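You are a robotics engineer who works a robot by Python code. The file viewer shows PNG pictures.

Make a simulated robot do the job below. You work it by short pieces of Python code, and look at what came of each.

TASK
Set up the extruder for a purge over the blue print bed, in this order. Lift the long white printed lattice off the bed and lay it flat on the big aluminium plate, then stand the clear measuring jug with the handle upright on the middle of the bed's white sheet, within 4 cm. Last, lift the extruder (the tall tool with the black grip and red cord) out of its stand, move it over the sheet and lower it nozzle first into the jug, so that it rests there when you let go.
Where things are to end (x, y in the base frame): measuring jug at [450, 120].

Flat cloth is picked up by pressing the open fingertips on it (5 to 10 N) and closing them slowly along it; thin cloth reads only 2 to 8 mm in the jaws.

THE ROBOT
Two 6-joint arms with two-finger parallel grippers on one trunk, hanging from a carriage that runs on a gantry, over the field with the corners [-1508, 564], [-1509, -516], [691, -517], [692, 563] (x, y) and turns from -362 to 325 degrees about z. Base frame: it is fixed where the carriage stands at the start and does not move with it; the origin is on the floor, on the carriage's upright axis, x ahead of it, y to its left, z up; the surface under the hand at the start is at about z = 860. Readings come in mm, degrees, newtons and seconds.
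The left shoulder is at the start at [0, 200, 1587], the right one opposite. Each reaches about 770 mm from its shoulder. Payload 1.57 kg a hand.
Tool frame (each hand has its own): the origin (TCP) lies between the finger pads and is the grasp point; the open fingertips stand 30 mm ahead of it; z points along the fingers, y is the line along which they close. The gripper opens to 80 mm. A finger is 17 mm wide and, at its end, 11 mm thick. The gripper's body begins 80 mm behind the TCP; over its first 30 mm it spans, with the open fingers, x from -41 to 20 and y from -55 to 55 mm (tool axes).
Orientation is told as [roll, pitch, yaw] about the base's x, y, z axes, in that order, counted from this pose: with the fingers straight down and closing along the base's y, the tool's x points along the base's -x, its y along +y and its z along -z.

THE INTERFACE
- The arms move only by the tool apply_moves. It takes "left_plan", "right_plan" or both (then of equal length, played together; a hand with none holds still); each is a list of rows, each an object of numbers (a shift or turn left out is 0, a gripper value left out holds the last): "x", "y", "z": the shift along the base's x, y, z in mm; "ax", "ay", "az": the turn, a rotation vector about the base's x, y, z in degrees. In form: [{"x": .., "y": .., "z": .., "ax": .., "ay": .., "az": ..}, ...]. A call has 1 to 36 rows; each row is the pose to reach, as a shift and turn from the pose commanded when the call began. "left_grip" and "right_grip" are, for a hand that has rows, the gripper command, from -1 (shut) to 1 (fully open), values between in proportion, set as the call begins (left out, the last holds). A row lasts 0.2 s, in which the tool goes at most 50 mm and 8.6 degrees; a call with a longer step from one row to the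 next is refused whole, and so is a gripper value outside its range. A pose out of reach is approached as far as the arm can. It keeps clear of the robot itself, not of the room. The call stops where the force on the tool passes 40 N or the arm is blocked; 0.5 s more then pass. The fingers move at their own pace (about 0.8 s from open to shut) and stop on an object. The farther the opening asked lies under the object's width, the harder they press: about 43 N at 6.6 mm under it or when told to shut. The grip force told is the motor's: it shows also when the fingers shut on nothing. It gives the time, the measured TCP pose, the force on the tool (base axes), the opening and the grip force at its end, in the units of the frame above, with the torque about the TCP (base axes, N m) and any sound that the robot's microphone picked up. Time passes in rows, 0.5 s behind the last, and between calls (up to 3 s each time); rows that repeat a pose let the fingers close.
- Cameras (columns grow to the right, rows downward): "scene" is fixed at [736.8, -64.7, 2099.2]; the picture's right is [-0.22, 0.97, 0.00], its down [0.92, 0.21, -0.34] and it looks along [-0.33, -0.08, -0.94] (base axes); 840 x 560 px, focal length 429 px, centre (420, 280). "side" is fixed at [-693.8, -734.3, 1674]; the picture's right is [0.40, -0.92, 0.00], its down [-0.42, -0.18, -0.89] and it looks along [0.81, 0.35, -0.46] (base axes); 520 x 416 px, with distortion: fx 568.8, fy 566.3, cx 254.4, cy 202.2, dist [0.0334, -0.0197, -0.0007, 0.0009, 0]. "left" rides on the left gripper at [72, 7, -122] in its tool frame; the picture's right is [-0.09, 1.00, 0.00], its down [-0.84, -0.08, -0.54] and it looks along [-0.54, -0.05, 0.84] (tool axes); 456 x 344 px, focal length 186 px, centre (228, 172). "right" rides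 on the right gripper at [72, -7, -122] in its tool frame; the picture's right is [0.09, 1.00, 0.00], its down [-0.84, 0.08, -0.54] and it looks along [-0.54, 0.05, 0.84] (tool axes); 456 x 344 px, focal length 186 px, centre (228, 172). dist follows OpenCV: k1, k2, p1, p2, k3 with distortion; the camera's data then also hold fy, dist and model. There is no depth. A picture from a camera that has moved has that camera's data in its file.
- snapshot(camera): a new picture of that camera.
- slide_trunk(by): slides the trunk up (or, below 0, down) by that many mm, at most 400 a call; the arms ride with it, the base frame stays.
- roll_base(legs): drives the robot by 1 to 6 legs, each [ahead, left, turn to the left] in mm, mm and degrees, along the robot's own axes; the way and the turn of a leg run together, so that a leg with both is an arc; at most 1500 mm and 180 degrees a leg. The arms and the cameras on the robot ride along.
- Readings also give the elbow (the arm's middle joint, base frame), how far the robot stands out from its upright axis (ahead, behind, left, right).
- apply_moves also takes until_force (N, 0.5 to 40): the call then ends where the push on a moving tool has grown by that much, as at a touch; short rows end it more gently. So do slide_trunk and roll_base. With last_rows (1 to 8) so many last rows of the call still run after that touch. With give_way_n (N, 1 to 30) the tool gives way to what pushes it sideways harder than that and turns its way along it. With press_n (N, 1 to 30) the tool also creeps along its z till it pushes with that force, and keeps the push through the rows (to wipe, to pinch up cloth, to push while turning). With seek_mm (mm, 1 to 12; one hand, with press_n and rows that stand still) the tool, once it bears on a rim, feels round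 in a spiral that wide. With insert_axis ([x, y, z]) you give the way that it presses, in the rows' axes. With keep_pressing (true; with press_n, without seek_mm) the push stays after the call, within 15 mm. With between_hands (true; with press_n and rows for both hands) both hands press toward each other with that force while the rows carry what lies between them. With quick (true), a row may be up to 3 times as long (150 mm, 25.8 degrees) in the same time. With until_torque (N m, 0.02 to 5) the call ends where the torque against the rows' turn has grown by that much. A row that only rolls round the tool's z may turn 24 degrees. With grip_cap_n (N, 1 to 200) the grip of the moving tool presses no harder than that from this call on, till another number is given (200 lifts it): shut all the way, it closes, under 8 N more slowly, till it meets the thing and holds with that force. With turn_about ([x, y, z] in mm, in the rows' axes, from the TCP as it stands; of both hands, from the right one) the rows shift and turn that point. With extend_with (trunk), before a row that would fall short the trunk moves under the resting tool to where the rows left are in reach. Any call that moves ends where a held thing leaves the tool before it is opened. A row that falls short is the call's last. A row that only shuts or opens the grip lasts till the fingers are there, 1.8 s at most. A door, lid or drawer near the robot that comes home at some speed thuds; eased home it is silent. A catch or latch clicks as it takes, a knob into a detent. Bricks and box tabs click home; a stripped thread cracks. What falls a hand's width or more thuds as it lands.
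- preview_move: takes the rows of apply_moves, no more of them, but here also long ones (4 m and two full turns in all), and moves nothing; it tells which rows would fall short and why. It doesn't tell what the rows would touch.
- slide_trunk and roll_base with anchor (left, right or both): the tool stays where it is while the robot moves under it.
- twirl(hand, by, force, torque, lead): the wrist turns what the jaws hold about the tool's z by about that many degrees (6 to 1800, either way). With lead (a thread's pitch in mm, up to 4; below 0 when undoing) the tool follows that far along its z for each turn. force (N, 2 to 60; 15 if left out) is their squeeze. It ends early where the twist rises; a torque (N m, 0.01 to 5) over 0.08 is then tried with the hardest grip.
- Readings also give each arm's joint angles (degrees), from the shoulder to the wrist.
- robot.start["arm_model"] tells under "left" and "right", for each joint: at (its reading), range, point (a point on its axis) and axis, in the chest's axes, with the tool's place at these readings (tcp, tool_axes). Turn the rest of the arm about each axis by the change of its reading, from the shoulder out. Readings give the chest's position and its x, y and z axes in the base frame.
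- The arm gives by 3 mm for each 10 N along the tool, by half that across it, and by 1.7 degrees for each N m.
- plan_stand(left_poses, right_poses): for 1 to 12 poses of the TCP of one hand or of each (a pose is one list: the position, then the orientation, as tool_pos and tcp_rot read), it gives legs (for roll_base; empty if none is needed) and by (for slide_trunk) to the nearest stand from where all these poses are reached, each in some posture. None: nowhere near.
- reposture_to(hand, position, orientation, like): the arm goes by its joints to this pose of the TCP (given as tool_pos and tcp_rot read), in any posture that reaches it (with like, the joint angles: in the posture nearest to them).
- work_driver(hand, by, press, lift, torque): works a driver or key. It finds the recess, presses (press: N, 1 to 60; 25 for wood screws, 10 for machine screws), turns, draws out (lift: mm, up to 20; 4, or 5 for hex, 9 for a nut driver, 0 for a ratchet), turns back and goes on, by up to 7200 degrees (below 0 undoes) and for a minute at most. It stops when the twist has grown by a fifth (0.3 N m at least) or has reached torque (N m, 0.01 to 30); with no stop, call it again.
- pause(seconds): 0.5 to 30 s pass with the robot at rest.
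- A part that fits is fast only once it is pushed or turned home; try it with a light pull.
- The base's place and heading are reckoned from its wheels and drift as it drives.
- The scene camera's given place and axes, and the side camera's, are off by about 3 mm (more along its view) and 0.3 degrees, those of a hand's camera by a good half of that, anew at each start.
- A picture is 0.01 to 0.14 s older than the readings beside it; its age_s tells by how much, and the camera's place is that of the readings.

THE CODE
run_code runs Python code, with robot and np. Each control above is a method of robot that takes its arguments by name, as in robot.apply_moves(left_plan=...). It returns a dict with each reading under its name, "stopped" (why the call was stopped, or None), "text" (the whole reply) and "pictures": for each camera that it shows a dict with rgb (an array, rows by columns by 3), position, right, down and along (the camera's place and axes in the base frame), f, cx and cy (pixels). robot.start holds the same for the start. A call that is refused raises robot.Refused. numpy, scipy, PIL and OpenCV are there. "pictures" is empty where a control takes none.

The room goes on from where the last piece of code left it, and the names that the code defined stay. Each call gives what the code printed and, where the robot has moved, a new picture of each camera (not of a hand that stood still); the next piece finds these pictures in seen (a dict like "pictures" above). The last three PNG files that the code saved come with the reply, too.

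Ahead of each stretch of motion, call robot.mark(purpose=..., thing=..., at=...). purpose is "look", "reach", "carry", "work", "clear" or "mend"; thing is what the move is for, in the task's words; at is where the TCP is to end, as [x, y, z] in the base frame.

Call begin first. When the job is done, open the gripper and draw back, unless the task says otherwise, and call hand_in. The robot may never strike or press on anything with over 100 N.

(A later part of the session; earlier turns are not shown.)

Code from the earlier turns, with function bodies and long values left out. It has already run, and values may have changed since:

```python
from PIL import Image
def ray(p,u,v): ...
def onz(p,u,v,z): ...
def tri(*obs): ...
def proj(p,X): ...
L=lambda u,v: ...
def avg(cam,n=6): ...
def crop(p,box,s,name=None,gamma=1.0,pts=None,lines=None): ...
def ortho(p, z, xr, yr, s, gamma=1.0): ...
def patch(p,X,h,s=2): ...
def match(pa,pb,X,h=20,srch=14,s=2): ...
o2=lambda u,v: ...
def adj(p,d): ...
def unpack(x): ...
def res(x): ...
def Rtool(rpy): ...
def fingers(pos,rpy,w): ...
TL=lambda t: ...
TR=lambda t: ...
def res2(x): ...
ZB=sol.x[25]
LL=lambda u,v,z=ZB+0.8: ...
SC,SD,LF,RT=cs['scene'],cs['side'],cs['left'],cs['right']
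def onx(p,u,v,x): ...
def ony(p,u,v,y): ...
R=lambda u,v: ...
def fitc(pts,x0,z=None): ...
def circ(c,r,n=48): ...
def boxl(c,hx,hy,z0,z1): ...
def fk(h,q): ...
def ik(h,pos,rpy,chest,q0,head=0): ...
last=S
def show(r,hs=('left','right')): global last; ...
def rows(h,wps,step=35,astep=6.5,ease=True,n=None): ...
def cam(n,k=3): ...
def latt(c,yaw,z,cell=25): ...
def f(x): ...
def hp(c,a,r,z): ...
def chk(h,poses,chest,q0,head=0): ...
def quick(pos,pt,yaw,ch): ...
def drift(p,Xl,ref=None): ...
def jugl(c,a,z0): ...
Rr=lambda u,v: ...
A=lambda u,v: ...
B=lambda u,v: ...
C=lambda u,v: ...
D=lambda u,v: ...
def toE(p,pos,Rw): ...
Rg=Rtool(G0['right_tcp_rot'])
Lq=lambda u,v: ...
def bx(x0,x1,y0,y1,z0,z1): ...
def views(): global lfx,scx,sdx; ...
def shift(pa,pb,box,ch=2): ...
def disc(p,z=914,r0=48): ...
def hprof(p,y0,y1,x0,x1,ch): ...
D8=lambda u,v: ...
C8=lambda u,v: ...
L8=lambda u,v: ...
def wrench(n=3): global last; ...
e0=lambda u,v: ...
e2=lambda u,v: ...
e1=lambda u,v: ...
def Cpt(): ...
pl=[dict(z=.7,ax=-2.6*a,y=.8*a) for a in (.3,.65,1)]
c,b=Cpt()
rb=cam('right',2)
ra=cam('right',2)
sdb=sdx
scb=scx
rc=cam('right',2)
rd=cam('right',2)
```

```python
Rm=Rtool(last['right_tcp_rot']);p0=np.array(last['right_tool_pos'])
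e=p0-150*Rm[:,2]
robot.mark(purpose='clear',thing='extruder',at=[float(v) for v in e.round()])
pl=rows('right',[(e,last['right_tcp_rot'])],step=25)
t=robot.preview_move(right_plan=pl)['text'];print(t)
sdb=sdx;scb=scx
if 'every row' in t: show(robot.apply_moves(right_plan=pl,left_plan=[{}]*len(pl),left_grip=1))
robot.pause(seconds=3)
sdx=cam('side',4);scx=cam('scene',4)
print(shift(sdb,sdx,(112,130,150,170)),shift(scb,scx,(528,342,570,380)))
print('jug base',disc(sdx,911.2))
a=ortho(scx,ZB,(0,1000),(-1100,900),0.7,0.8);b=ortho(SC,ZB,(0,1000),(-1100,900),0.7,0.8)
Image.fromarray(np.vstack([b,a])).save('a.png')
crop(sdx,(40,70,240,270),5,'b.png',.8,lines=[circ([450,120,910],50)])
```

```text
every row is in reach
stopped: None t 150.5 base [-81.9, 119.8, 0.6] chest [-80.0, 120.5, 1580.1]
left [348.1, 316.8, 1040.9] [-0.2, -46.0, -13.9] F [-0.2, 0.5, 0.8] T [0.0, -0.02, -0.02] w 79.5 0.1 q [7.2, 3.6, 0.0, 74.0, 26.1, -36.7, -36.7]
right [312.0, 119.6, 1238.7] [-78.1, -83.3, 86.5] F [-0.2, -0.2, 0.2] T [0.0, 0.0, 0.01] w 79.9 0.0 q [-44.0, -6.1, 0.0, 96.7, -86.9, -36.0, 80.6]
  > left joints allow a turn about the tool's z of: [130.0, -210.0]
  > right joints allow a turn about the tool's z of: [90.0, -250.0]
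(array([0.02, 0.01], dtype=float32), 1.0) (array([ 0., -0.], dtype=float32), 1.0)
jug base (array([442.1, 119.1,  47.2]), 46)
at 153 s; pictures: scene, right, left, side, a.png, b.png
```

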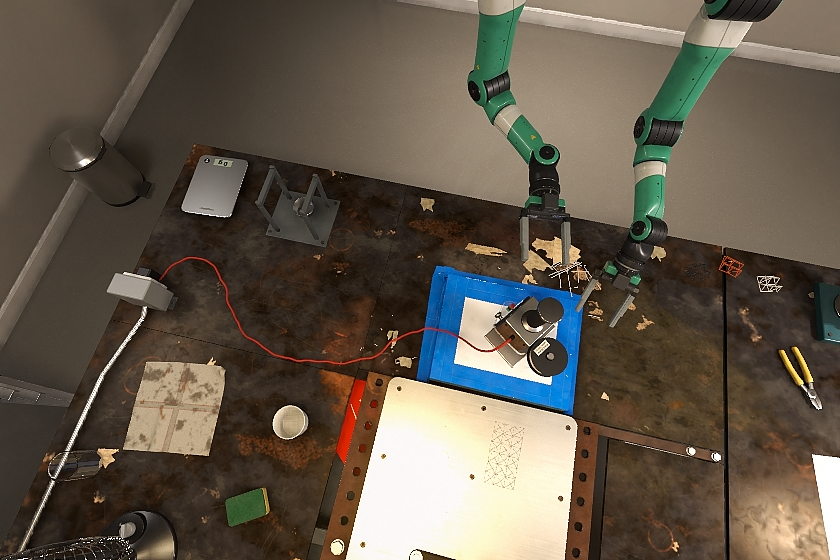

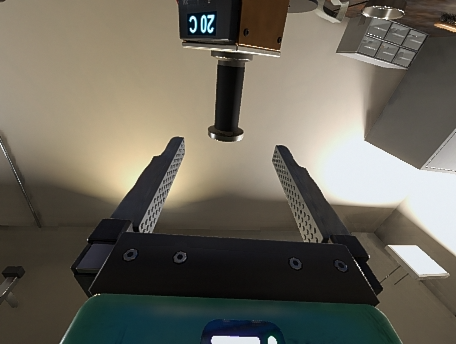

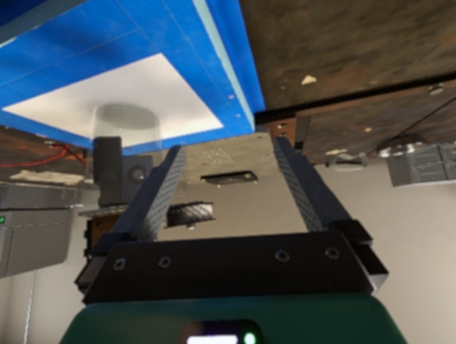

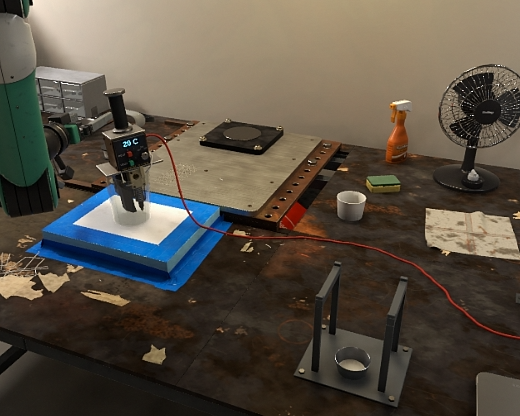

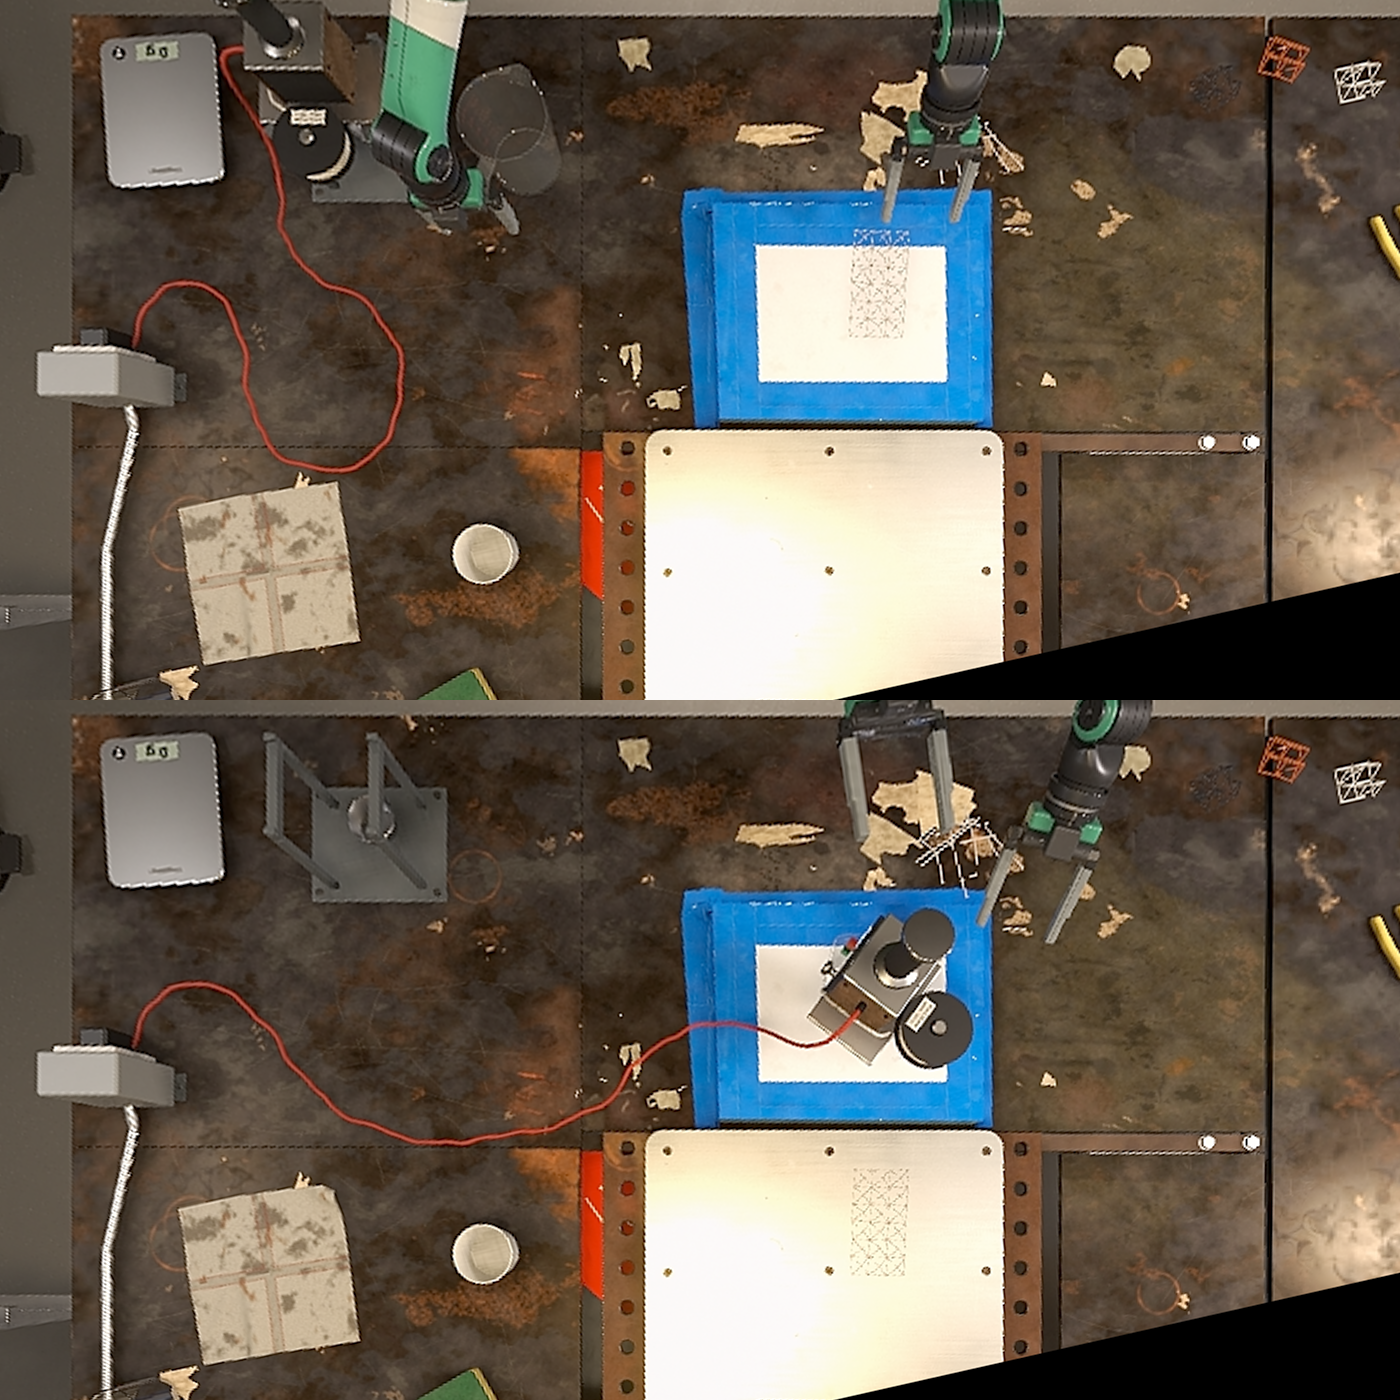

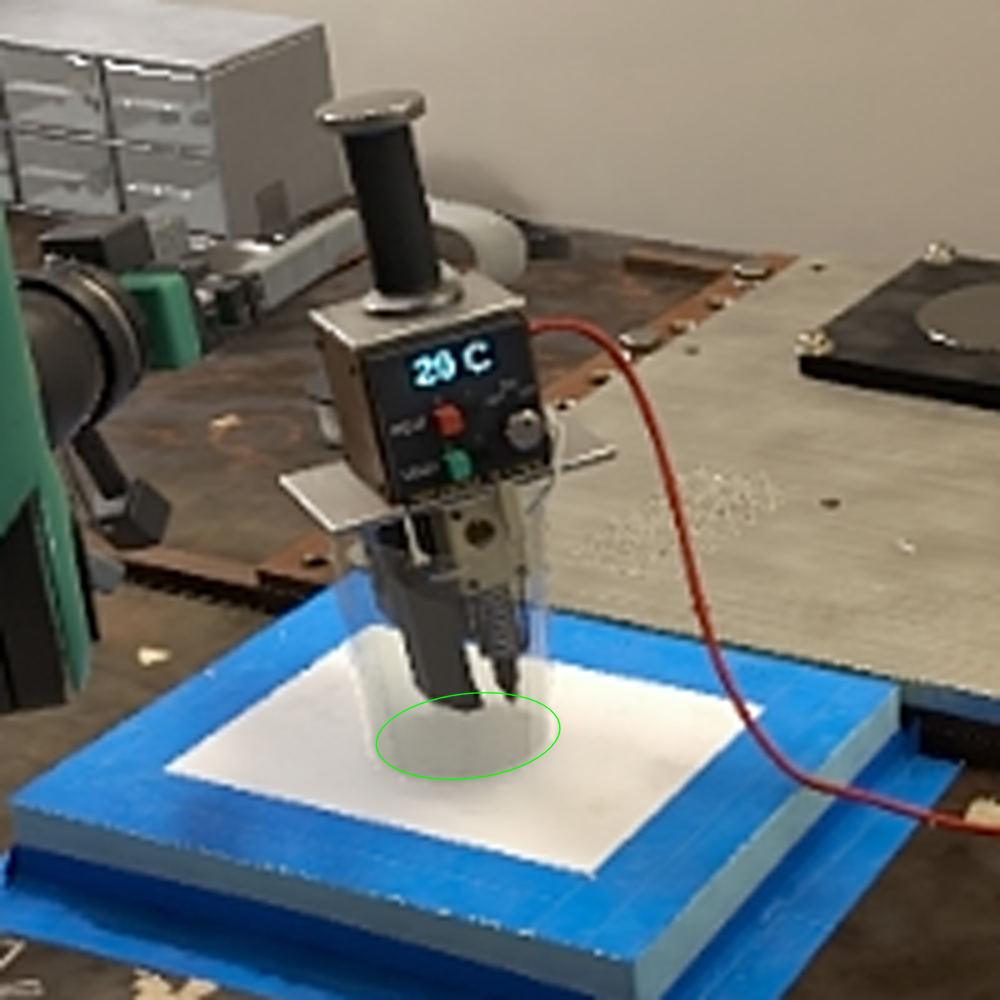

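Request:
hand_in()

```text
Handed in.
```

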